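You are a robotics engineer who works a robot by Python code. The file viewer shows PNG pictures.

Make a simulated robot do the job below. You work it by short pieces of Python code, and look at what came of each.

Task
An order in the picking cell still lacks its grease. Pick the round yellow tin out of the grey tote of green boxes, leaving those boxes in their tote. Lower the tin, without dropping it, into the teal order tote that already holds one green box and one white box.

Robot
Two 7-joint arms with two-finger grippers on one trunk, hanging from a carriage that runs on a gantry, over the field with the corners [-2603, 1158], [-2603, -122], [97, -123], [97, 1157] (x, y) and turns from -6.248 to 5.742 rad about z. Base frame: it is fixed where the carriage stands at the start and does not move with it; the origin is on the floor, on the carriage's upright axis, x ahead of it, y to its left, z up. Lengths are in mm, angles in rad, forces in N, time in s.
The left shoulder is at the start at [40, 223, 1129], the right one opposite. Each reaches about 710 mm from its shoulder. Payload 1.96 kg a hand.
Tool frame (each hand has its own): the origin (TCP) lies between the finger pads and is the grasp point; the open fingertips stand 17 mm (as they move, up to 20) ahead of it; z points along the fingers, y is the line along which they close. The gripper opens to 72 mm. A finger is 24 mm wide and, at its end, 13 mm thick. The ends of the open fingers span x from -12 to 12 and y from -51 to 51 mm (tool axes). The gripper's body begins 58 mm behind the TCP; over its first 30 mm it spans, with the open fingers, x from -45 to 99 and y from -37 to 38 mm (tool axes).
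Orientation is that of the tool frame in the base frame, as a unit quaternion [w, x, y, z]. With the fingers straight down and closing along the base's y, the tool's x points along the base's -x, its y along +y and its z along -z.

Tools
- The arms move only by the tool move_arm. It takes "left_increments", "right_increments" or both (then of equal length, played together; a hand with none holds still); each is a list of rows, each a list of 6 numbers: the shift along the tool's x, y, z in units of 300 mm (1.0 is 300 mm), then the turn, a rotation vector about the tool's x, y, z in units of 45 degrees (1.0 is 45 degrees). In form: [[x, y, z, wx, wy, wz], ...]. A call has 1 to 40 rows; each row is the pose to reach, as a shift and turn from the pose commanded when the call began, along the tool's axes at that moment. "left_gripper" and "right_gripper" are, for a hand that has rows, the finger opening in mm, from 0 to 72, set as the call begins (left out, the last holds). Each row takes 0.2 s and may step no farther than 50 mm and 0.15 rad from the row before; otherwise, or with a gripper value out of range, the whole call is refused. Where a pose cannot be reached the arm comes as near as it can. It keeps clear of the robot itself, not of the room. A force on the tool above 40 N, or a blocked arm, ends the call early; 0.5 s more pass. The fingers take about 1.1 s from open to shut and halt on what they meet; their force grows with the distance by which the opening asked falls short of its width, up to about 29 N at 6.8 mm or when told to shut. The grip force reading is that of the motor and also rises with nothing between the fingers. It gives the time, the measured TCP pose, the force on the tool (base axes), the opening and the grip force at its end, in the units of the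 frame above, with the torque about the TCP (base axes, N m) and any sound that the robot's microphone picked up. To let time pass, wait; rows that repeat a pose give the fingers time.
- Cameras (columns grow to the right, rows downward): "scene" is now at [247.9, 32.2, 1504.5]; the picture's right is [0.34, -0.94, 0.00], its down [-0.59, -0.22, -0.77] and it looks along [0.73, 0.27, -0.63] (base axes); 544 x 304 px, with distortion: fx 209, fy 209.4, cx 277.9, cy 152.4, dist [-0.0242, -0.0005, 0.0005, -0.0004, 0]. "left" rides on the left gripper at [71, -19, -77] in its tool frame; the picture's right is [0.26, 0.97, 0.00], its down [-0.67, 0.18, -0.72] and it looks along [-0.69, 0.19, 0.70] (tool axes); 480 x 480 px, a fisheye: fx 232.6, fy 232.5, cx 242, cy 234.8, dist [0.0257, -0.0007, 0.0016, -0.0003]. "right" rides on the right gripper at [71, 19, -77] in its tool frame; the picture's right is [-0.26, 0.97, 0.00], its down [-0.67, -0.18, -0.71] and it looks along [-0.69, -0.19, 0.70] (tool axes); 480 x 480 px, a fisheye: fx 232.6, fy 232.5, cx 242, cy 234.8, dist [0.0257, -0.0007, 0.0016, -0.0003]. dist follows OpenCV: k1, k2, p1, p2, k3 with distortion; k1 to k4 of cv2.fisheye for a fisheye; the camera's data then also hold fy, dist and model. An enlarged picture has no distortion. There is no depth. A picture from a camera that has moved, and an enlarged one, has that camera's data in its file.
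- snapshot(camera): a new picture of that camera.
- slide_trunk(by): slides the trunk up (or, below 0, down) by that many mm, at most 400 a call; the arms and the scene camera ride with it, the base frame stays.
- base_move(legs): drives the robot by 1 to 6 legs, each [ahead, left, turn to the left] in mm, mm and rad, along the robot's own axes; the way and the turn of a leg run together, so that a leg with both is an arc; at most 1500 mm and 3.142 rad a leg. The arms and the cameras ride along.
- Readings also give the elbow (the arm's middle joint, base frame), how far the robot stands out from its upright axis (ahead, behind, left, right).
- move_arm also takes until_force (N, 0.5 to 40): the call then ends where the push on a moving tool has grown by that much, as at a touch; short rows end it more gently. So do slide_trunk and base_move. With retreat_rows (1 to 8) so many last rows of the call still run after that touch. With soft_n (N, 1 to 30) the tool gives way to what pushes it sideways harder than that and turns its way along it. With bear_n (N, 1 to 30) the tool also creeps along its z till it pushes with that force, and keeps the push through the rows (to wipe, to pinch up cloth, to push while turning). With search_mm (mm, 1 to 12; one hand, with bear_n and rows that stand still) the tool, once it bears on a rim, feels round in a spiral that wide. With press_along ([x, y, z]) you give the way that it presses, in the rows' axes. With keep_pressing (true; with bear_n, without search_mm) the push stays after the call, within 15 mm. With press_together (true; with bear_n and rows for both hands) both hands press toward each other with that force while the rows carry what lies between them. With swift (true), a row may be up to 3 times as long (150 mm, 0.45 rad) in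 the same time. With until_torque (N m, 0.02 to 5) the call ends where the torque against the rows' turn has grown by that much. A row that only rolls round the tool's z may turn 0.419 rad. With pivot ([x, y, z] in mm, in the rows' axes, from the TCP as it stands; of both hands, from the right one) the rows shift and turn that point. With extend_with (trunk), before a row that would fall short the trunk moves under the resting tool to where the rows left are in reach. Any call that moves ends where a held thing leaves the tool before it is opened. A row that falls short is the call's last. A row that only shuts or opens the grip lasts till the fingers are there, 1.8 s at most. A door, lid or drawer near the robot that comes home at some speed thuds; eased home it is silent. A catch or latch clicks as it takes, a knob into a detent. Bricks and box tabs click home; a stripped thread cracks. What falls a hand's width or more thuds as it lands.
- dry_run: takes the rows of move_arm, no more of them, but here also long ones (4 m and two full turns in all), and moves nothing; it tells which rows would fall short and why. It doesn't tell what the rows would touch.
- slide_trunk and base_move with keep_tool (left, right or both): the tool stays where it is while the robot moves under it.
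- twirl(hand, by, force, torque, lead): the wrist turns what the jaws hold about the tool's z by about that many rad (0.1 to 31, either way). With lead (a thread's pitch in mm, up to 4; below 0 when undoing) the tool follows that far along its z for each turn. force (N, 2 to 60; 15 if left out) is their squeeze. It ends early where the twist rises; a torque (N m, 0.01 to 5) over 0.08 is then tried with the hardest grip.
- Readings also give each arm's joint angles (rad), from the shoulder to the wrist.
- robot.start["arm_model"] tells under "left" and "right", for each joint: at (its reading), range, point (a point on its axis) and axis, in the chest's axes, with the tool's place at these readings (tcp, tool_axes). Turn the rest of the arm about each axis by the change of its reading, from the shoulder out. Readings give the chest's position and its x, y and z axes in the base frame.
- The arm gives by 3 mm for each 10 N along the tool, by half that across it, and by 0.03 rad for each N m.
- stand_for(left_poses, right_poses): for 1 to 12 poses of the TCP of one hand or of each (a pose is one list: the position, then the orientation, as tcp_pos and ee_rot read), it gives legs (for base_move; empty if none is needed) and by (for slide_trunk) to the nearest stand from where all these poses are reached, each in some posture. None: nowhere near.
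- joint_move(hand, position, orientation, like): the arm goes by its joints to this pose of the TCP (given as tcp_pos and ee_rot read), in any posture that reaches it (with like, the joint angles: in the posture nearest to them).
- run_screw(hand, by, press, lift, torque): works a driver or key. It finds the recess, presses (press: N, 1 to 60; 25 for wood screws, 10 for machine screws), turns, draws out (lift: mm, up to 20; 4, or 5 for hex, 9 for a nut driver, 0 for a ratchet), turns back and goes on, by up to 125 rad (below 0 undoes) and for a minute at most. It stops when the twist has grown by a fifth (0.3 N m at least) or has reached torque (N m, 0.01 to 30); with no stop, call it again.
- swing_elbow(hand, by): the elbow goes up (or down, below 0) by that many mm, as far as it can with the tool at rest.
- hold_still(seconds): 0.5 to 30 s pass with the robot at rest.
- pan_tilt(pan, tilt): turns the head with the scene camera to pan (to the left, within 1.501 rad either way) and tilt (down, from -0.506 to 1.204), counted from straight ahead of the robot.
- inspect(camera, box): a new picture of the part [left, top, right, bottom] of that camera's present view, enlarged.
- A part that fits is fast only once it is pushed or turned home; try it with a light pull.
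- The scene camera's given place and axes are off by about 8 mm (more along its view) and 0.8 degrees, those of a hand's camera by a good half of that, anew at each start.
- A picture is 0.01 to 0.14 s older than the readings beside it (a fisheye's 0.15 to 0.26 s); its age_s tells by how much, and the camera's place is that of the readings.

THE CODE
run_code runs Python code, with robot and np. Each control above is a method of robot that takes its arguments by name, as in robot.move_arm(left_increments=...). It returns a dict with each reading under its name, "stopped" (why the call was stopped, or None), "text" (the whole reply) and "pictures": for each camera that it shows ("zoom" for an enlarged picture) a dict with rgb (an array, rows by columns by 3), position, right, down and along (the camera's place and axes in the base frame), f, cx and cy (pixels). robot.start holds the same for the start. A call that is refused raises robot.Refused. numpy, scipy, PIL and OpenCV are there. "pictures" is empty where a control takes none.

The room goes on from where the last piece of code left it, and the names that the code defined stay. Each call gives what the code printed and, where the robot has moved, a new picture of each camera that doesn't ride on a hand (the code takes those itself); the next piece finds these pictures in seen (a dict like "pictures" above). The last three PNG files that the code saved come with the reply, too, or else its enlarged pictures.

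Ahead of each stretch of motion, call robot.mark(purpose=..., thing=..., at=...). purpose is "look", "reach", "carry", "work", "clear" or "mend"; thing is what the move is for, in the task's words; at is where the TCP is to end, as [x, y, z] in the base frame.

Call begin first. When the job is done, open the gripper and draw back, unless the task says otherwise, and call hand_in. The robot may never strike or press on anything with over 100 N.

Request:
begin()

```text
The code runs in /workdir/runs/start0.
time: 0.0
left_tcp_pos: [408.1, 196.0, 1285.1]
left_ee_rot: [0.0, 0.0, 1.0, 0.0]
left_contact_force: [1.0, 0.5, 0.1]
left_ft_torque: [0.0, 0.01, -0.05]
left_width: 71.9
left_finger_force: 0.0
left_joint angles: [2.815, -0.044, 0.058, 1.004, 0.093, -1.81, -0.023]
left_elbow: [149.3, 211.5, 1364.8]
right_tcp_pos: [338.6, -146.4, 1186.2]
right_ee_rot: [0.0, 0.0, 1.0, 0.0]
right_contact_force: [0.0, 0.2, 0.0]
right_ft_torque: [-0.01, 0.0, -0.01]
right_width: 72.2
right_finger_force: 0.0
right_joint angles: [2.96, 0.145, 0.649, 1.656, 1.002, -1.304, -0.358]
right_elbow: [110.1, -244.7, 1380.3]
trunk travel left (down, up): [-452.0, 388.0]
robot x, y, heading: [2.0, 1.5, 0.003]
stands out: [453.0, 94.0, 276.0, 308.0]
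chest position: [-0.4, -0.4, 1129.7]
chest axes: [[1.0, 0.0, 0.0], [0.0, 1.0, 0.0], [0.0, 0.0, 1.0]]
head pan, tilt: [0.351, 0.686]
at 0 s; pictures: scene
```

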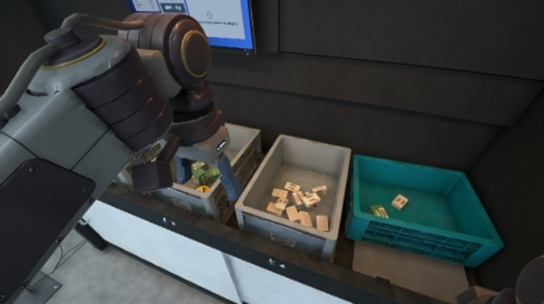

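```python
from PIL import Image
import json
print({k:v for k,v in robot.start.items() if k not in ('pictures','text')})
def save(p,name,scale=1):
    im=Image.fromarray(np.asarray(p['rgb']).astype(np.uint8))
    if scale!=1: im=im.resize((int(im.width*scale),int(im.height*scale)),Image.LANCZOS)
    im.save(name)
def meta(p): return {k:v for k,v in p.items() if k!='rgb'}
S0=robot.snapshot(camera='scene')['pictures']['scene']
L0=robot.snapshot(camera='left')['pictures']['left']
R0=robot.snapshot(camera='right')['pictures']['right']
save(S0,'s0.png',2);save(L0,'l0.png',2);save(R0,'r0.png',2)
for p in (S0,L0,R0): print(meta(p))
```

```text
{'stopped': None, 'time': 0.0, 'left_tcp_pos': [408.1, 196.0, 1285.1], 'left_ee_rot': [0.0, 0.0, 1.0, 0.0], 'left_contact_force': [1.0, 0.5, 0.1], 'left_ft_torque': [0.0, 0.01, -0.05], 'left_width': 71.9, 'left_finger_force': 0.0, 'left_joint angles': [2.815, -0.044, 0.058, 1.004, 0.093, -1.81, -0.023], 'left_elbow': [149.3, 211.5, 1364.8], 'right_tcp_pos': [338.6, -146.4, 1186.2], 'right_ee_rot': [0.0, 0.0, 1.0, 0.0], 'right_contact_force': [0.0, 0.2, 0.0], 'right_ft_torque': [-0.01, 0.0, -0.01], 'right_width': 72.2, 'right_finger_force': 0.0, 'right_joint angles': [2.96, 0.145, 0.649, 1.656, 1.002, -1.304, -0.358], 'right_elbow': [110.1, -244.7, 1380.3], 'trunk travel left (down, up)': [-452.0, 388.0], 'robot x, y, heading': [2.0, 1.5, 0.003], 'stands out': [453.0, 94.0, 276.0, 308.0], 'chest position': [-0.4, -0.4, 1129.7], 'chest axes': [[1.0, 0.0, 0.0], [0.0, 1.0, 0.0], [0.0, 0.0, 1.0]], 'head pan, tilt': [0.351, 0.686], 'arm_model': {'left': {'at': [2.81504, -0.04276, 0.05742, 1.00322, 0.09285, -1.81078, -0.02199], 'range': [[-1.15192, 2.96706], [-0.40143, 2.56563], [-2.56563, 2.56563], [0.03491, 2.51327], [-1.46608, 1.46608], [-2.00713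, 2.00713], [-3.00197, 3.00197]], 'point': [[40.0, 157.9, 0.0], [40.0, 222.7, 0.0], [65.1, 219.3, 74.0], [149.8, 209.9, 237.7], [340.8, 195.2, 312.9], [408.2, 196.7, 329.4], [408.2, 196.7, 274.4]], 'axis': [[0.0, -1.0, 0.0], [-0.9471, 0.0, 0.3208], [-0.3205, 0.0428, -0.9463], [0.068, 0.9974, 0.0221], [-0.2375, -0.0053, 0.9714], [0.0221, -0.9998, 0.0], [0.0, 0.0, 1.0]], 'slides': [False, False, False, False, False, False, False], 'tcp': [408.2, 196.7, 156.4], 'tool_axes': [[-1.0, 0.0, 0.0], [0.0, 1.0, 0.0], [0.0, 0.0, -1.0]]}, 'right': {'at': [2.96008, 0.14504, 0.64874, 1.65702, 1.00217, -1.30306, -0.35744], 'range': [[-1.15192, 2.96706], [-0.40143, 2.56563], [-2.56563, 2.56563], [0.03491, 2.51327], [-1.46608, 1.46608], [-2.00713, 2.00713], [-3.00197, 3.00197]], 'point': [[40.0, -157.9, 0.0], [40.0, -222.7, 0.0], [54.0, -234.0, 76.1], [108.7, -243.7, 252.0], [274.9, -122.2, 249.9], [337.7, -145.6, 231.6], [337.7, -145.6, 176.6]], 'axis': [[0.0, -1.0, 0.0], [0.9836, 0.0, -0.1806], [0.1787, -0.1445, 0.9732], [-0.5735, 0.7884, 0.2223], [-0.2469, 0.0924, -0.9646], [-0.3494, -0.937, -0.0004], [0.0011, 0.0, -1.0]], 'slides': [False, False, False, False, False, False, False], 'tcp': [337.9, -145.6, 58.6], 'tool_axes': [[-1.0, -0.0005, -0.0011], [-0.0005, 1.0, 0.0], [0.0011, 0.0, -1.0]]}}}
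{'position': array([ 247.9,   32.2, 1504.5]), 'right': array([ 0.3434, -0.9392,  0.    ]), 'down': array([-0.5946, -0.2174, -0.774 ]), 'along': array([ 0.727 ,  0.2658, -0.6331]), 'f': 209.0, 'cx': 277.9, 'cy': 152.4, 'fy': 209.4, 'dist': array([-0.0242, -0.0005,  0.0005, -0.0004,  0.    ]), 'model': 'radial', 'age_s': 0.035}
{'position': array([ 337.8,  177.7, 1362.6]), 'right': array([-2.615e-01,  9.652e-01,  7.000e-04]), 'down': array([0.6749, 0.1823, 0.7151]), 'along': array([ 0.69  ,  0.1876, -0.699 ]), 'f': 232.6, 'cx': 242.0, 'cy': 234.8, 'fy': 232.5, 'dist': array([ 0.0257, -0.0007,  0.0016, -0.0003]), 'model': 'fisheye', 'age_s': 0.21}
{'position': array([ 267.9, -125.5, 1262.6]), 'right': array([2.620e-01, 9.651e-01, 7.000e-04]), 'down': array([ 0.6734, -0.1833,  0.7162]), 'along': array([ 0.6913, -0.1872, -0.6979]), 'f': 232.6, 'cx': 242.0, 'cy': 234.8, 'fy': 232.5, 'dist': array([ 0.0257, -0.0007,  0.0016, -0.0003]), 'model': 'fisheye', 'age_s': 0.195}
at 0 s; pictures: s0.png, l0.png, r0.png
```

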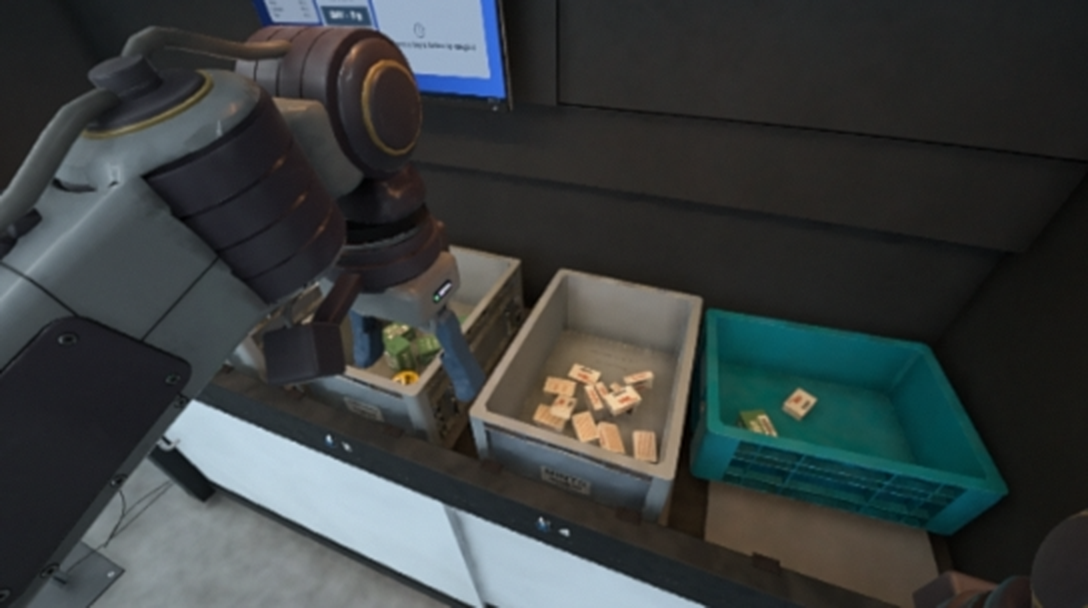

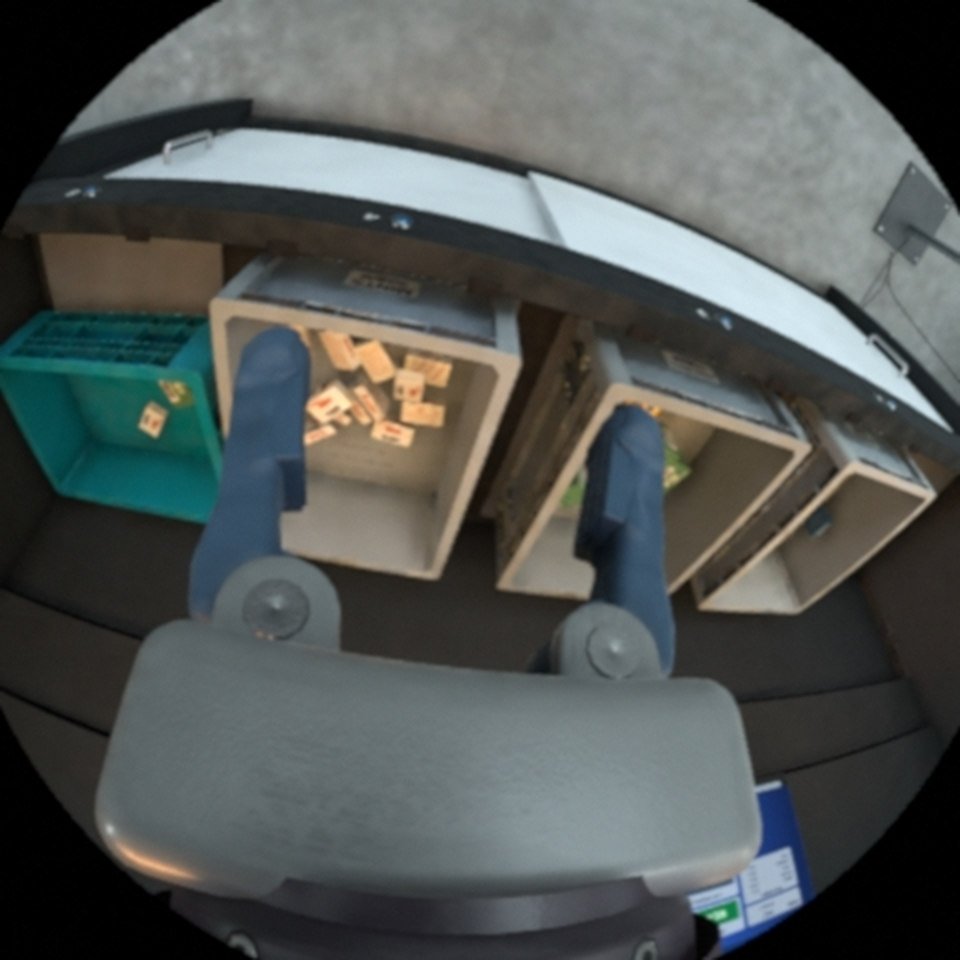

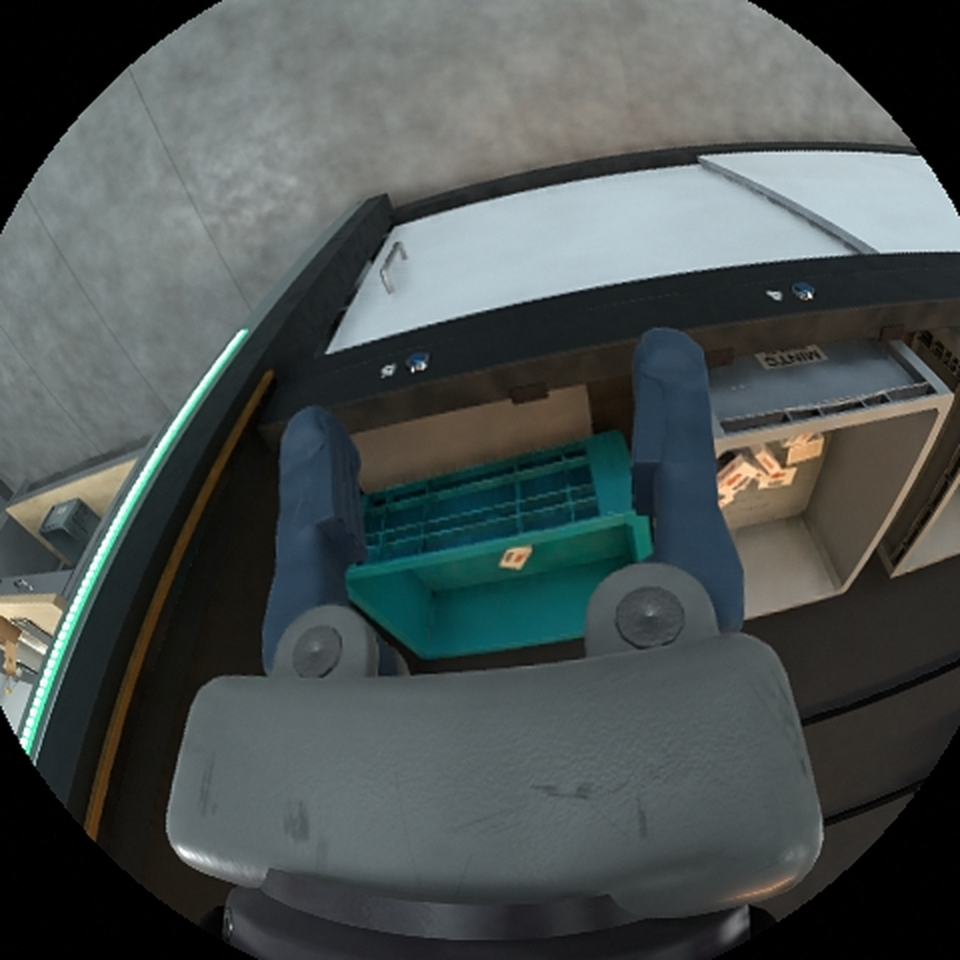

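```python
Z1=robot.inspect(camera='scene',box=[160,120,270,230])['pictures']['zoom']
Z2=robot.inspect(camera='scene',box=[335,140,515,280])['pictures']['zoom']
Z3=robot.inspect(camera='left',box=[280,160,400,280])['pictures']['zoom']
for i,p in enumerate((Z1,Z2,Z3)):
    print(p['rgb'].shape,meta(p)); save(p,f'z{i}.png',2)
```

```text
(307, 544, 3) {'position': array([ 247.9,   32.2, 1504.5]), 'right': array([ 0.3434, -0.9392,  0.    ]), 'down': array([-0.5946, -0.2174, -0.774 ]), 'along': array([ 0.727 ,  0.2658, -0.6331]), 'f': 579.1, 'cx': 447.8, 'cy': 90.2, 'age_s': 0.035}
(307, 544, 3) {'position': array([ 247.9,   32.2, 1504.5]), 'right': array([ 0.3434, -0.9392,  0.    ]), 'down': array([-0.5946, -0.2174, -0.774 ]), 'along': array([ 0.727 ,  0.2658, -0.6331]), 'f': 439.0, 'cx': -49.4, 'cy': 27.2, 'age_s': 0.035}
(480, 480, 3) {'position': array([ 337.8,  177.7, 1362.6]), 'right': array([-2.615e-01,  9.652e-01,  7.000e-04]), 'down': array([0.6749, 0.1823, 0.7151]), 'along': array([ 0.69  ,  0.1876, -0.699 ]), 'f': 724.5, 'cx': -119.5, 'cy': 298.1, 'age_s': 0.21}
at 0 s; pictures: z0.png, z1.png, z2.png
```

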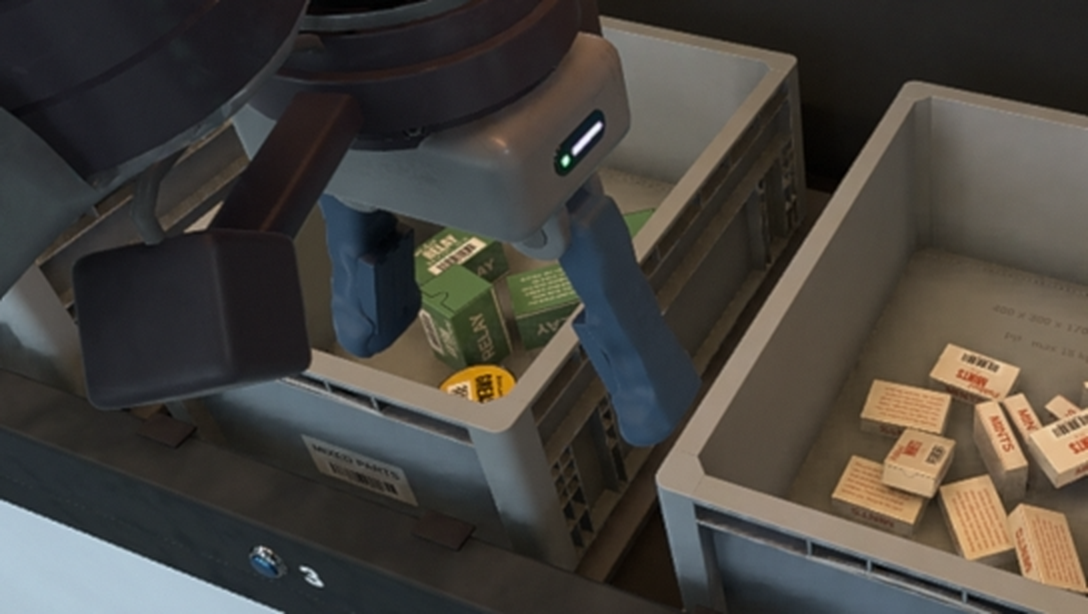

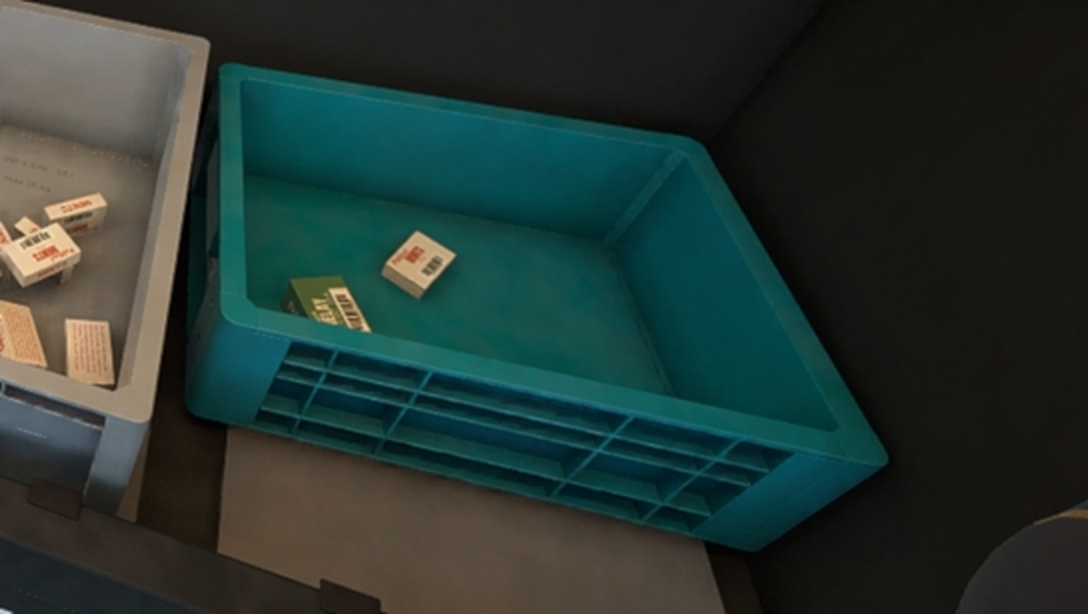

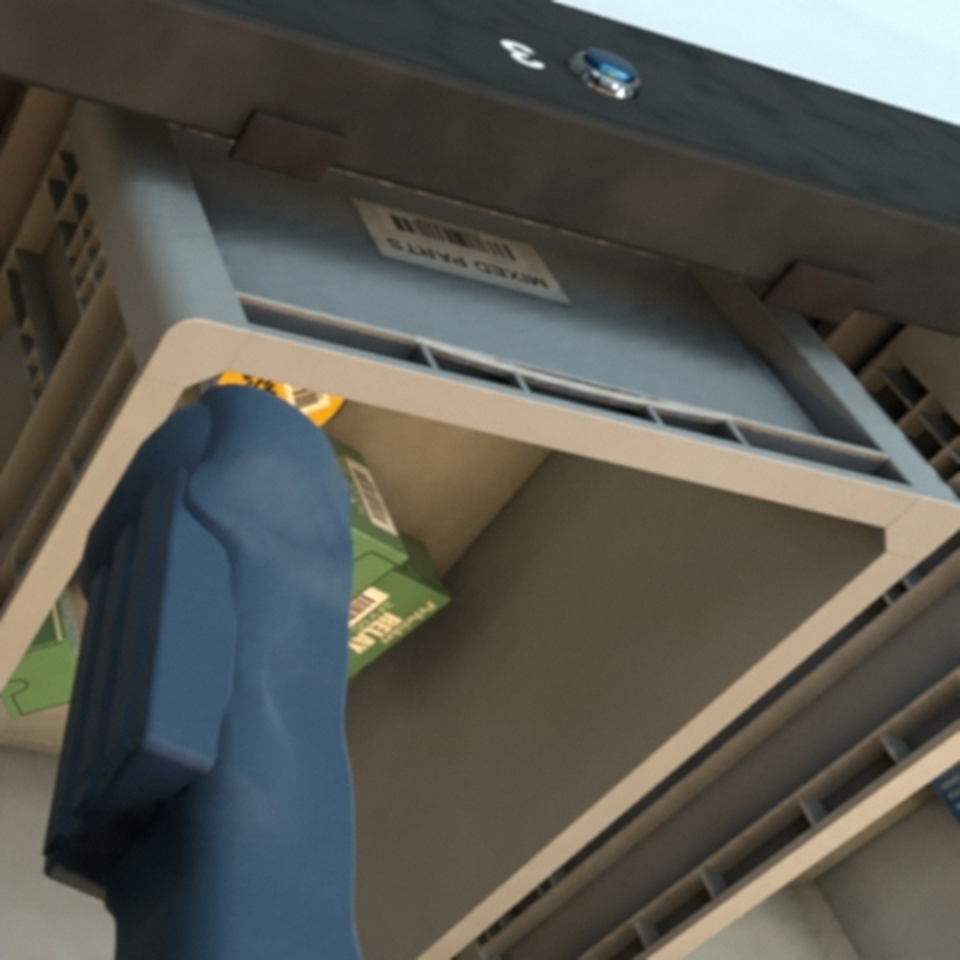

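```python
import cv2
from scipy.spatial.transform import Rotation as Rot
np.set_printoptions(precision=3,suppress=True,linewidth=160)
def Kof(p): return np.array([[p['f'],0,p['cx']],[0,p.get('fy',p['f']),p['cy']],[0,0,1.]])
def Rof(p): return np.array([p['right'],p['down'],p['along']],float).T
def ray(p,u,v,s=1):
    u=(u+0.5)/s-0.5; v=(v+0.5)/s-0.5
    pt=np.array([[[u,v]]],float); m=p.get('model')
    if m=='fisheye': n=cv2.fisheye.undistortPoints(pt,Kof(p),np.array(p['dist'],float))[0,0]
    elif m=='radial': n=cv2.undistortPoints(pt,Kof(p),np.array(p['dist'],float))[0,0]
    else: n=np.array([(u-p['cx'])/p['f'],(v-p['cy'])/p.get('fy',p['f'])])
    d=Rof(p)@np.array([n[0],n[1],1.]); return np.array(p['position'],float),d/np.linalg.norm(d)
def proj(p,X,s=1):
    X=np.atleast_2d(np.array(X,float)); c=(X-p['position'])@Rof(p); m=p.get('model')
    if m=='fisheye':
        r=np.hypot(c[:,0],c[:,1]); th=np.arctan2(r,c[:,2]); k=p['dist']
        td=th*(1+k[0]*th**2+k[1]*th**4+k[2]*th**6+k[3]*th**8)
        uv=np.c_[p['f']*td*c[:,0]/r+p['cx'],p['fy']*td*c[:,1]/r+p['cy']]
    elif m=='radial': uv=cv2.projectPoints(c,np.zeros(3),np.zeros(3),Kof(p),np.array(p['dist'],float))[0][:,0]
    else: uv=np.c_[p['f']*c[:,0]/c[:,2]+p['cx'],p['f']*c[:,1]/c[:,2]+p['cy']]
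    return (uv+0.5)*s-0.5
def tri(*rays):
    A=np.zeros((3,3));b=np.zeros(3)
    for o,d in rays:
        M=np.eye(3)-np.outer(d,d);A+=M;b+=M@o
    X=np.linalg.solve(A,b)
    return X,[round(float(np.linalg.norm(np.cross(X-o,d))),1) for o,d in rays]
def onplane(r,n,P):
    o,d=r;n=np.array(n,float);return o+d*((np.array(P)-o)@n)/(d@n)
def onz(r,z): return onplane(r,[0,0,1],[0,0,z])
print('mixed near right outer',tri(ray(Z1,503,430,2),ray(Z3,180,320,2)))
print('mixed far right',tri(ray(S0,520,260,2),ray(L0,499,588,2)))
print('label TL',tri(ray(Z1,302,434,2),ray(Z3,569,302,2)))
print('label BR',tri(ray(Z1,417,507,2),ray(Z3,353,199,2)))
print('button3',tri(ray(Z1,265,562,2),ray(Z3,606,68,2)))
print('tin',tri(ray(Z1,477,388,2),ray(Z3,275,392,2)))
print('mint near right',tri(ray(S0,672,478,2),ray(L0,212,298,2)))
print('mint near left',tri(ray(S0,470,413,2),ray(L0,520,355,2),ray(R0,953,395,2)))
print('mint far left',tri(ray(S0,561,268,2),ray(L0,438,578,2),ray(R0,843,594,2)))
print('teal near right',tri(ray(S0,1007,493,2),ray(R0,347,572,2)))
print('teal far right',tri(ray(S0,927,344,2),ray(L0,60,495,2),ray(R0,420,659,2)))
print('teal near left',tri(ray(S0,707,429,2),ray(R0,645,513,2)))
print('teal white box',tri(ray(S0,799,402,2),ray(L0,152,420,2),ray(R0,516,557,2)))
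print('button2',tri(ray(S0,544,524,2),ray(L0,401,220,2),ray(R0,804,291,2)))
```

```text
mixed near right outer (array([ 527.092,  344.768, 1039.471]), [1.3, 1.3])
mixed far right (array([ 925.966,  361.338, 1012.431]), [2.9, 2.9])
label TL (array([518.136, 482.182, 989.051]), [0.3, 0.3])
label BR (array([538.722, 445.682, 911.296]), [0.2, 0.2])
button3 (array([460.971, 468.024, 955.825]), [0.6, 0.6])
tin (array([596.694, 434.207, 956.333]), [3.3, 3.3])
mint near right (array([ 534.962,  -10.833, 1022.947]), [3.2, 3.2])
mint near left (array([ 544.735,  269.679, 1004.122]), [6.0, 4.5, 1.8])
mint far left (array([ 938.677,  271.205, 1003.085]), [5.0, 4.4, 0.6])
teal near right (array([ 690.217, -426.846,  973.52 ]), [11.8, 11.8])
teal far right (array([ 996.158, -437.019,  963.445]), [6.7, 3.3, 3.5])
teal near left (array([674.448, -56.603, 960.721]), [1.3, 1.3])
teal white box (array([ 858.085, -233.537,  868.516]), [7.0, 4.4, 2.7])
button2 (array([480.218, 133.122, 895.155]), [5.9, 3.3, 3.0])
at 0 s; pictures: none, as the robot has not moved
```

```python
Z4=robot.inspect(camera='scene',box=[165,150,245,200])['pictures']['zoom']
Z5=robot.inspect(camera='scene',box=[262,155,352,205])['pictures']['zoom']
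Z6=robot.inspect(camera='scene',box=[120,0,265,70])['pictures']['zoom']
for i,p in enumerate((Z4,Z5,Z6)):
    print(p['rgb'].shape,meta(p)); save(p,f'z{i}.png',2)
for z in (860,880,900):
    print(z,onz(ray(Z1,477,388,2),z),onz(ray(Z3,275,392,2),z))
for z in (990,1000,1010,1020):
    print(z,'mint',[onz(ray(S0,*q,2),z)[:2] for q in ((672,478),(469,413),(561,268),(703,296))])
    print(z,'mintL',[onz(ray(L0,*q,2),z)[:2] for q in ((211,297),(521,354),(438,578))])
    print(z,'mixedL',[onz(ray(L0,*q,2),z)[:2] for q in ((611,381),(813,447),(498,588))])
```

```text
(307, 544, 3) {'position': array([ 247.9,   32.2, 1504.5]), 'right': array([ 0.343, -0.939,  0.   ]), 'down': array([-0.595, -0.217, -0.774]), 'along': array([ 0.727,  0.266, -0.633]), 'f': 1276.3, 'cx': 719.8, 'cy': 14.9, 'age_s': 0.035}
(307, 544, 3) {'position': array([ 247.9,   32.2, 1504.5]), 'right': array([ 0.343, -0.939,  0.   ]), 'down': array([-0.595, -0.217, -0.774]), 'along': array([ 0.727,  0.266, -0.633]), 'f': 1257.0, 'cx': 95.8, 'cy': -13.1, 'age_s': 0.035}
(307, 544, 3) {'position': array([ 247.9,   32.2, 1504.5]), 'right': array([ 0.343, -0.939,  0.   ]), 'down': array([-0.595, -0.217, -0.774]), 'along': array([ 0.727,  0.266, -0.633]), 'f': 760.0, 'cx': 591.1, 'cy': 588.9, 'age_s': 0.035}
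860 [662.6  505.68 860.  ] [653.262 494.362 860.   ]
880 [649.731 490.987 880.   ] [640.709 481.761 880.   ]
900 [636.862 476.294 900.   ] [628.155 469.16  900.   ]
990 mint [array([558.563, -14.15 ]), array([558.073, 283.306]), array([962.766, 282.639]), array([967.443, -18.02 ])]
990 mintL [array([549.147, -28.932]), array([547.868, 270.06 ]), array([954.168, 270.768])]
990 mixedL [array([551.635, 365.266]), array([554.567, 673.936]), array([959.023, 368.626])]
1000 mint [array([552.525, -13.249]), array([552.044, 278.425]), array([948.871, 277.772]), array([953.458, -17.044])]
1000 mintL [array([543.475, -23.386]), array([542.23 , 267.581]), array([937.625, 268.27 ])]
1000 mixedL [array([545.896, 360.232]), array([548.749, 660.618]), array([942.35 , 363.502])]
1010 mint [array([546.487, -12.348]), array([546.015, 273.545]), array([934.977, 272.904]), array([939.472, -16.068])]
1010 mintL [array([537.803, -17.841]), array([536.592, 265.102]), array([921.083, 265.772])]
1010 mixedL [array([540.157, 355.198]), array([542.932, 647.299]), array([925.677, 358.378])]
1020 mint [array([540.448, -11.447]), array([539.987, 268.664]), array([921.082, 268.036]), array([925.487, -15.091])]
1020 mintL [array([532.13 , -12.295]), array([530.954, 262.623]), array([904.541, 263.275])]
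1020 mixedL [array([534.418, 350.164]), array([537.114, 633.981]), array([909.005, 353.254])]
at 0 s; pictures: z0.png, z1.png, z2.png
```

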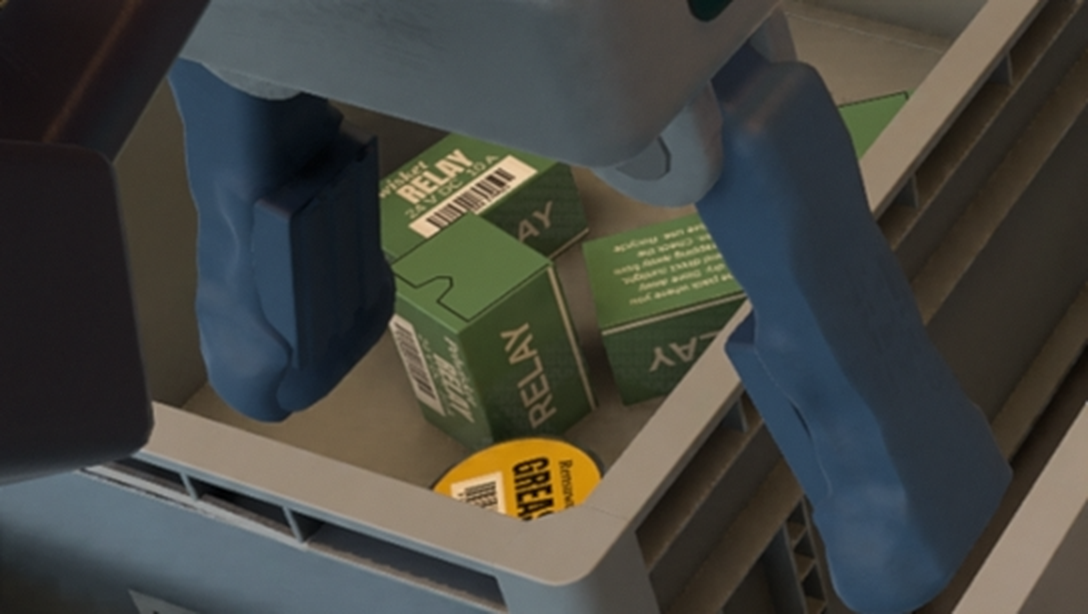

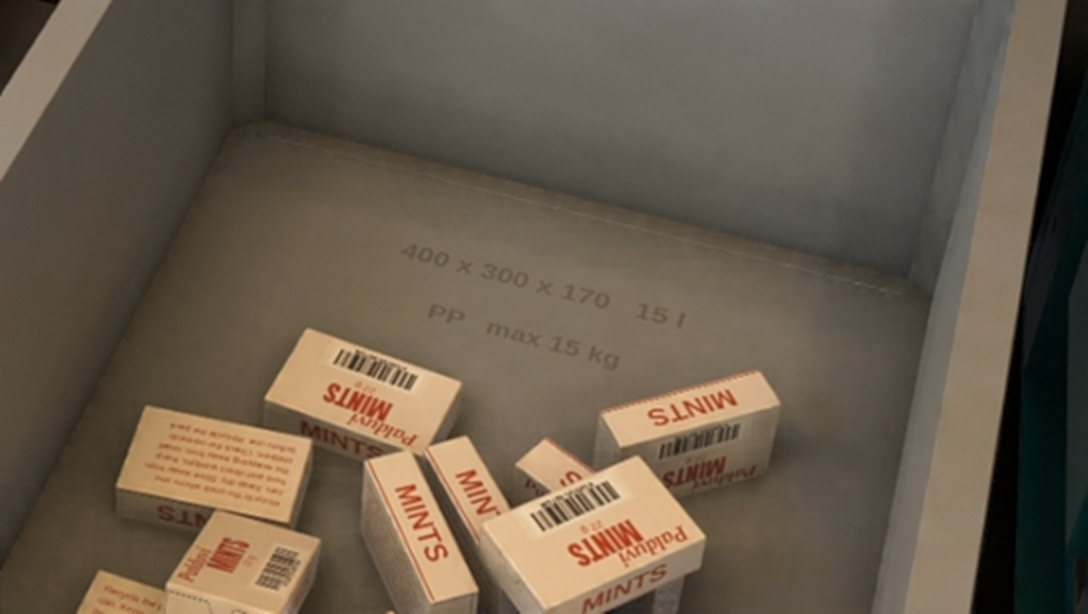

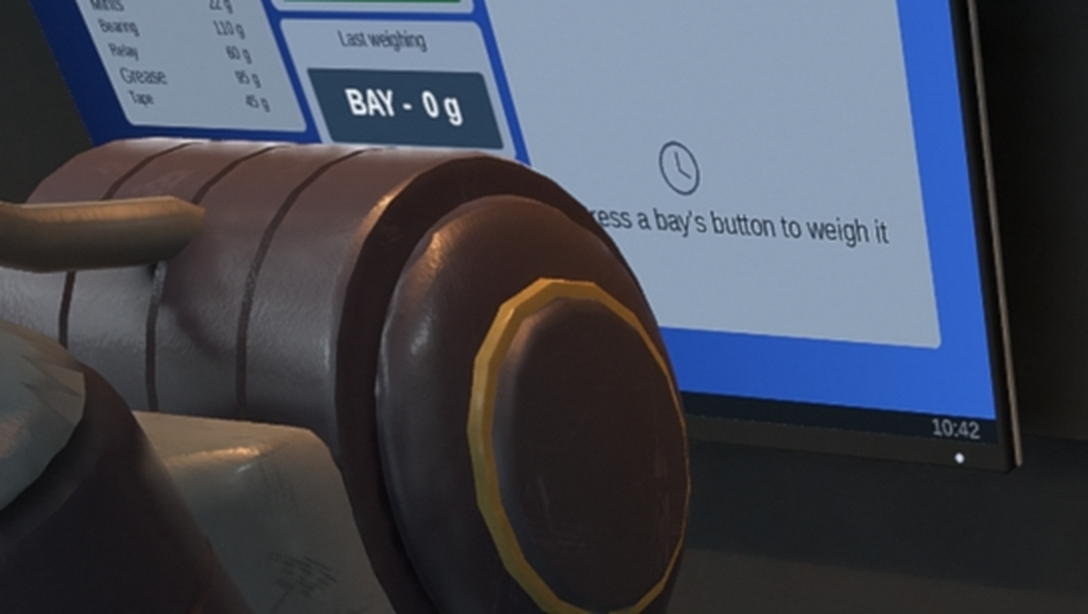

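```python
zf=835
print('upright box bottom',[onz(ray(Z4,*q,2),zf)[:2] for q in ((598,405),(420,415))])
for z in (890,900,910): print(z,'top',[onz(ray(Z4,*q,2),z)[:2] for q in ((390,268),(472,211),(552,262),(464,328))])
print('box2 bottom',[onz(ray(Z4,*q,2),zf)[:2] for q in ((622,405),(665,396))])
print('box2 top',[onz(ray(Z4,*q,2),zf+36)[:2] for q in ((582,243),(601,331),(745,292),(695,215))])
print('tin',[onz(ray(Z4,*q,2),860)[:2] for q in ((433,488),(470,455),(530,437),(580,450),(603,477))])
for z in (950,965,980,1000):
    print(z,'teal',[onz(ray(Z2,*q,2),z)[:2] for q in ((217,320),(221,62),(698,138),(893,465))], 'R',[onz(ray(R0,*q,2),z)[:2] for q in ((345,571),(418,660))],'L',[onz(ray(L0,*q,2),z)[:2] for q in ((58,495),)])
for z in (815,830): print(z,'teal bottom',[onz(ray(Z2,*q,2),z)[:2] for q in ((185,413),(755,553))])
print('teal items',[onz(ray(Z2,*q,2),855)[:2] for q in ((418,231),(456,256),(422,290),(383,265))],[onz(ray(Z2,*q,2),870)[:2] for q in ((290,279),(341,276),(371,331))])
def quat(R):
    q=Rot.from_matrix(R).as_quat(); return [float(q[3]),float(q[0]),float(q[1]),float(q[2])]
def Rq(q): return Rot.from_quat([q[1],q[2],q[3],q[0]]).as_matrix()
Rd=np.diag([-1.,1,-1])
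def Ryaw(a): return Rot.from_euler('z',a).as_matrix()@Rd
for yaw in (0,-0.8,0.8):
  for P in ([655,498,855],[820,-320,855]):
    r=robot.stand_for(left_poses=[P+quat(Ryaw(yaw)),[P[0],P[1],1080]+quat(Ryaw(yaw))])
    print(yaw,P,r['text'] if r else r)
Z7=robot.inspect(camera='right',box=[0,80,260,420])['pictures']['zoom'];save(Z7,'z0.png',2)
```

```text
upright box bottom [array([719.893, 519.703]), array([694.521, 575.454])]
890 top [array([710.064, 582.871]), array([743.392, 574.091]), array([731.521, 532.666]), array([695.024, 541.551])]
900 top [array([702.543, 573.91 ]), array([735.328, 565.273]), array([723.651, 524.522]), array([687.748, 533.262])]
910 top [array([695.022, 564.948]), array([727.265, 556.455]), array([715.781, 516.377]), array([680.472, 524.973])]
box2 bottom [array([722.788, 511.785]), array([731.622, 499.997])]
box2 top [array([758.276, 543.847]), array([723.78 , 512.327]), array([756.982, 476.138]), array([784.536, 514.12 ])]
tin [array([652.776, 530.986]), array([668.807, 528.398]), array([682.294, 514.474]), array([683.177, 495.442]), array([675.861, 481.482])]
950 teal [array([677.01 , -55.516]), array([982.547, -35.026]), array([1018.916, -443.975]), array([ 714.517, -467.397])] R [array([ 712.363, -435.268]), array([1029.115, -458.826])] L [array([1018.539, -467.177])]
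965 teal [array([665.402, -53.143]), array([962.674, -33.208]), array([ 998.059, -431.094]), array([ 701.895, -453.882])] R [array([ 691.036, -420.404]), array([ 992.589, -442.832])] L [array([ 993.79 , -443.733])]
980 teal [array([653.794, -50.77 ]), array([942.801, -31.389]), array([ 977.202, -418.213]), array([ 689.272, -440.367])] R [array([ 669.708, -405.54 ]), array([ 956.062, -426.837])] L [array([ 969.042, -420.289])]
1000 teal [array([638.316, -47.607]), array([916.303, -28.964]), array([ 949.393, -401.038]), array([ 672.442, -422.347])] R [array([ 641.272, -385.721]), array([ 907.36 , -405.511])] L [array([ 936.045, -389.029])]
815 teal bottom [array([680.51 , -59.305]), array([ 713.107, -463.165])]
830 teal bottom [array([671.098, -57.315]), array([ 702.987, -452.388])]
teal items [array([ 914.977, -239.757]), array([ 895.178, -269.901]), array([ 844.017, -237.523]), array([ 861.403, -206.762])] [array([ 803.303, -124.432]), array([ 821.919, -166.168]), array([ 771.696, -188.285])]
0 [655, 498, 855] legs: [[97.2, 300.0, 0.0], [0.0, 0.0, -0.524]]
by: 0.0
0 [820, -320, 855] legs: None
by: None
-0.8 [655, 498, 855] legs: [[97.2, 300.0, 0.0], [0.0, 0.0, -0.524]]
by: 0.0
-0.8 [820, -320, 855] legs: None
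by: None
0.8 [655, 498, 855] legs: [[97.2, 300.0, 0.0], [0.0, 0.0, -0.524]]
by: 0.0
0.8 [820, -320, 855] legs: None
by: None
at 0 s; pictures: scene, z0.png
```

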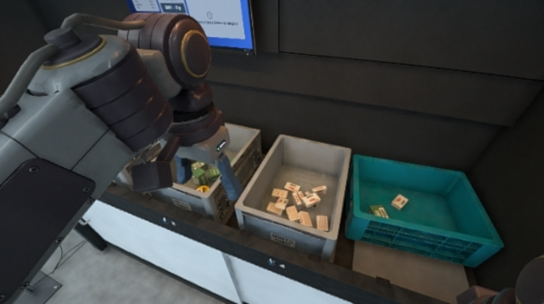

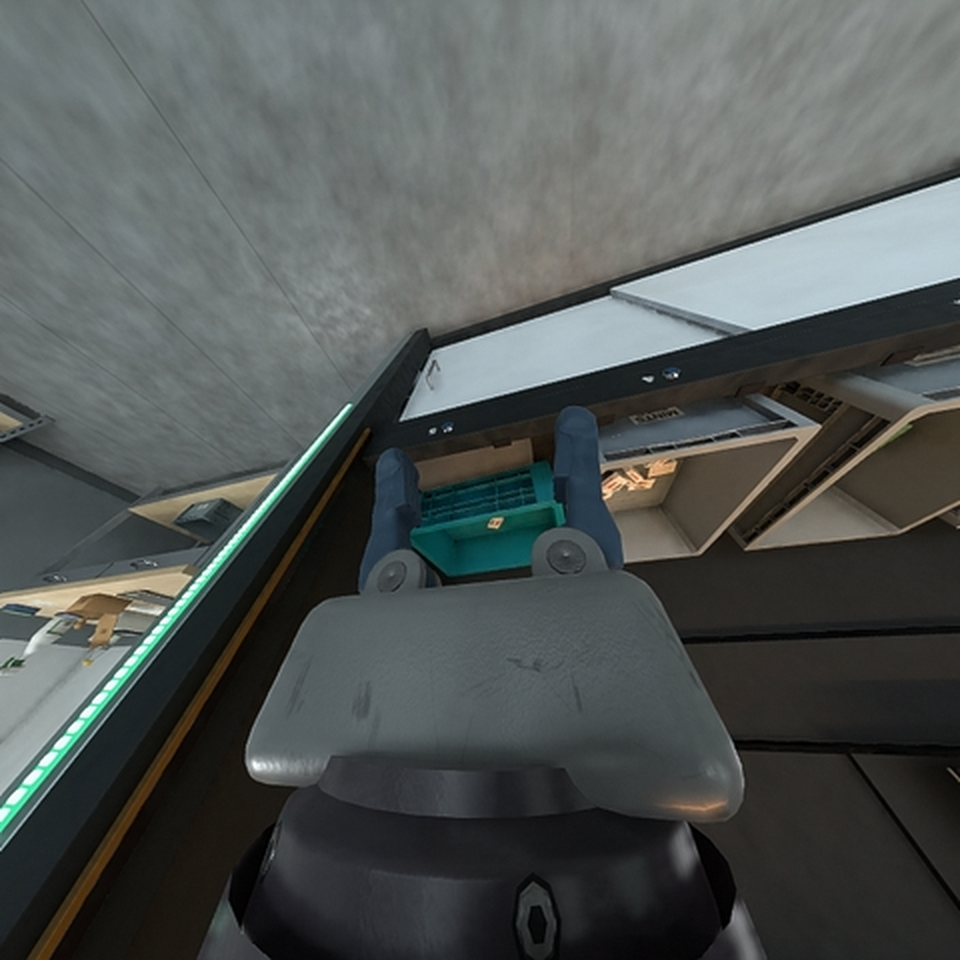

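```python
print('monitor corner',tri(ray(S0,508,110,2),ray(L0,781,781,2)))
print('side wall foot',tri(ray(L0,251,100,2),ray(R0,386,195,2)), onz(ray(L0,251,100,2),0), onz(ray(R0,386,195,2),0))
st=dict(robot.start)
def Rz(a): return Rot.from_euler('z',a).as_matrix()
def row(P0,R0_,P,R):
    return list(R0_.T@(np.array(P,float)-P0)/300)+list(Rot.from_matrix(R0_.T@R).as_rotvec()/(np.pi/4))
Pc=np.array(st['left_tcp_pos']);Rc=Rq(st['left_ee_rot'])
def dry(base,poses):
    rows=[]
    for P,R in poses:
        Pl=Rz(-base[2])@(np.array(P,float)-[base[0],base[1],0]); Rl=Rz(-base[2])@R
        rows.append(row(Pc,Rc,Pl,Rl))
    r=robot.dry_run(left_increments=rows); print(base,r['text']); return r
d=np.radians
r=dry((60,350,-0.7),[([640,490,1120],Ryaw(d(55))),([657,503,1000],Ryaw(d(55))),([657,503,855],Ryaw(d(55)))])
print({k:v for k,v in r.items() if k not in('text','pictures')})
for h in (-1.2,-1.35,-1.5):
    r=dry((93,-118,h),[([700,-100,1080],Ryaw(d(15))),([785,-285,1060],Ryaw(d(65))),([785,-285,950],Ryaw(d(65))),([785,-285,845],Ryaw(d(65)))])
print(robot.stand_for(left_poses=[[785,-285,z]+quat(Ryaw(d(65))) for z in (845,1060)])['text'])
```

```text
monitor corner (array([ 315.967,  101.321, 1421.196]), [66.6, 66.6])
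side wall foot (array([ 445.544, -429.704,   50.85 ]), [0.0, 0.0]) [ 449.701 -453.242    0.   ] [ 453.019 -442.477    0.   ]
(60, 350, -0.7) every row is in reach
{'stopped': None, 'every row is in reach': ''}
(93, -118, -1.2) every row is in reach
(93, -118, -1.35) every row is in reach
(93, -118, -1.5) left hand would fall short: row 1, 2, 3, 4 (row 1: joint 1, 5 at its end (1 is at the shoulder); short by 461.0 mm and 1.361 rad; another posture of the arm reaches the last pose; with extend_with the robot looks for a place from which the rows are in reach)
legs: [[97.1, -119.6, 0.0], [0.0, 0.0, -1.571]]
by: 0.0
at 0 s; pictures: scene
```

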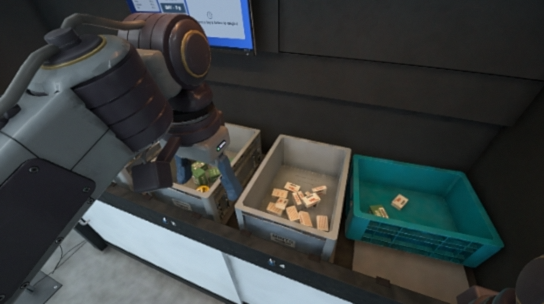

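```python
r=dry((15,400,-0.95),[([640,490,1110],Ryaw(d(55))),([657,503,1000],Ryaw(d(55))),([657,503,855],Ryaw(d(55)))])
def leg(cur,tgt):
    th=tgt[2]-cur[2]; dl=Rz(-cur[2])@np.array([tgt[0]-cur[0],tgt[1]-cur[1],0.])
    k=1 if abs(th)<1e-6 else (th/2)/np.sin(th/2)
    v=Rz(-th/2)@dl*k
    return [float(v[0]),float(v[1]),float(th)]
if 'every row is in reach' in r['text']:
    lg=leg(st['robot x, y, heading'],(15,400,-0.95));print(lg)
    robot.mark(purpose='reach',thing='round yellow tin',at=[657,503,857])
    r=robot.base_move(legs=[lg]); st.update(r); print(r['text'])
    L1=robot.snapshot(camera='left')['pictures']['left'];save(L1,'l1.png',2);print(meta(L1))
```

```text
(15, 400, -0.95) every row is in reach
[-176.7613635371963, 374.5997323912982, -0.953]
time: 3.0
left_tcp_pos: [406.5, 174.6, 1284.2]
left_ee_rot: [0.0, 0.452, 0.892, 0.0]
left_contact_force: [0.4, -0.2, 0.7]
left_ft_torque: [-0.05, -0.02, 0.0]
left_width: 71.9
left_finger_force: 0.0
left_joint angles: [2.815, -0.044, 0.058, 1.004, 0.093, -1.81, -0.023]
left_elbow: [265.1, 393.2, 1369.8]
right_tcp_pos: [89.1, 28.8, 1186.5]
right_ee_rot: [0.001, 0.452, 0.892, 0.0]
right_contact_force: [-0.7, 0.1, 0.4]
right_ft_torque: [0.0, -0.01, 0.01]
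right_width: 72.2
right_finger_force: 0.1
right_joint angles: [2.96, 0.145, 0.649, 1.656, 1.002, -1.304, -0.358]
right_elbow: [-124.8, 158.6, 1381.4]
trunk travel left (down, up): [-452.0, 388.0]
robot x, y, heading: [5.3, 385.6, -0.934]
stands out: [453.0, 94.0, 276.0, 308.0]
chest position: [7.6, 387.2, 1128.5]
chest axes: [[0.5912, -0.8065, -0.0002], [0.8065, 0.5912, -0.0001], [0.0002, -0.0001, 1.0]]
head pan, tilt: [0.351, 0.686]
{'position': array([ 349.6,  220.4, 1361.1]), 'right': array([ 0.624,  0.781, -0.001]), 'down': array([ 0.546, -0.435,  0.716]), 'along': array([ 0.559, -0.448, -0.698]), 'f': 232.6, 'cx': 242.0, 'cy': 234.8, 'fy': 232.5, 'dist': array([ 0.026, -0.001,  0.002, -0.   ]), 'model': 'fisheye', 'age_s': 0.238}
at 3 s; pictures: scene, l1.png
```

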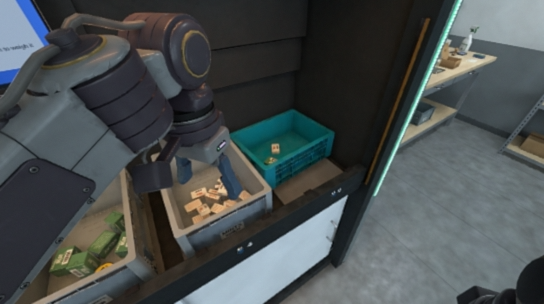

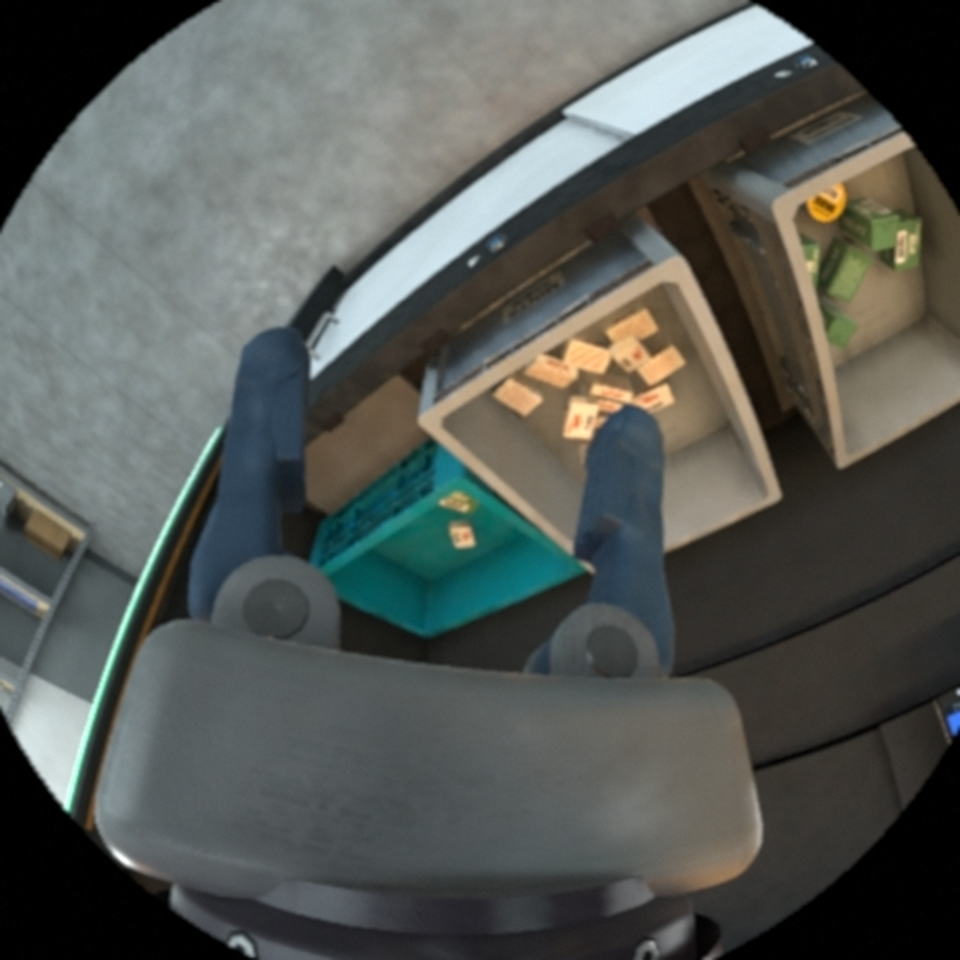

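```python
S1=seen['scene'];print(meta(S1))
Z8=robot.inspect(camera='left',box=[375,70,470,165])['pictures']['zoom'];save(Z8,'z0.png',2)
Z9=robot.inspect(camera='scene',box=[30,200,170,300])['pictures']['zoom'];save(Z9,'z1.png',2)
Z10=robot.inspect(camera='scene',box=[220,100,350,195])['pictures']['zoom'];save(Z10,'z2.png',2)
print('tin',onz(ray(L1,827,201,2),860))
print('monitor',tri(ray(S0,254,54),ray(S1,0,117)))
def cur(): return np.array(st['left_tcp_pos'],float),Rq(st['left_ee_rot'])
def path(P0,R0_,ctrl,R1,n,ease=True):
    pts=[np.array(P0,float)]+[np.array(c,float) for c in ctrl]
    rv=Rot.from_matrix(R0_.T@R1).as_rotvec(); rows=[]
    for i in range(1,n+1):
        t=i/n; s=(0.5*t+0.5*(3*t*t-2*t**3)) if ease else t
        q=pts
        while len(q)>1: q=[a*(1-s)+b*s for a,b in zip(q[:-1],q[1:])]
        rows.append([float(x) for x in list(R0_.T@(q[0]-P0)/300)+list(rv*s/(np.pi/4))])
    a=np.diff(np.vstack([np.zeros(6),rows]),axis=0)
    print('max step',np.linalg.norm(a[:,:3],axis=1).max()*300,np.linalg.norm(a[:,3:],axis=1).max()*np.pi/4)
    return rows
P0,Rr=cur()
rows=path(P0,Rr,[[600,380,1240],[655,500,1070]],Ryaw(d(55)),17)
print(robot.dry_run(left_increments=rows+[row(P0,Rr,[657,503,855],Ryaw(d(55)))])['text'])
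```

```text
{'position': array([ 179.6,  206.8, 1504.4]), 'right': array([-0.554, -0.832,  0.   ]), 'down': array([-0.527,  0.351, -0.774]), 'along': array([ 0.644, -0.429, -0.633]), 'f': 209.0, 'cx': 277.9, 'cy': 152.4, 'fy': 209.4, 'dist': array([-0.024, -0.001,  0.001, -0.   ,  0.   ]), 'model': 'radial', 'age_s': 0.03}
tin [647.512 496.701 860.   ]
monitor (array([1907.266,  911.605,  994.098]), [72.1, 72.1])
max step 34.62240839262639 0.13945927862181728
every row is in reach
at 3 s; pictures: scene, z0.png, z1.png, z2.png
```

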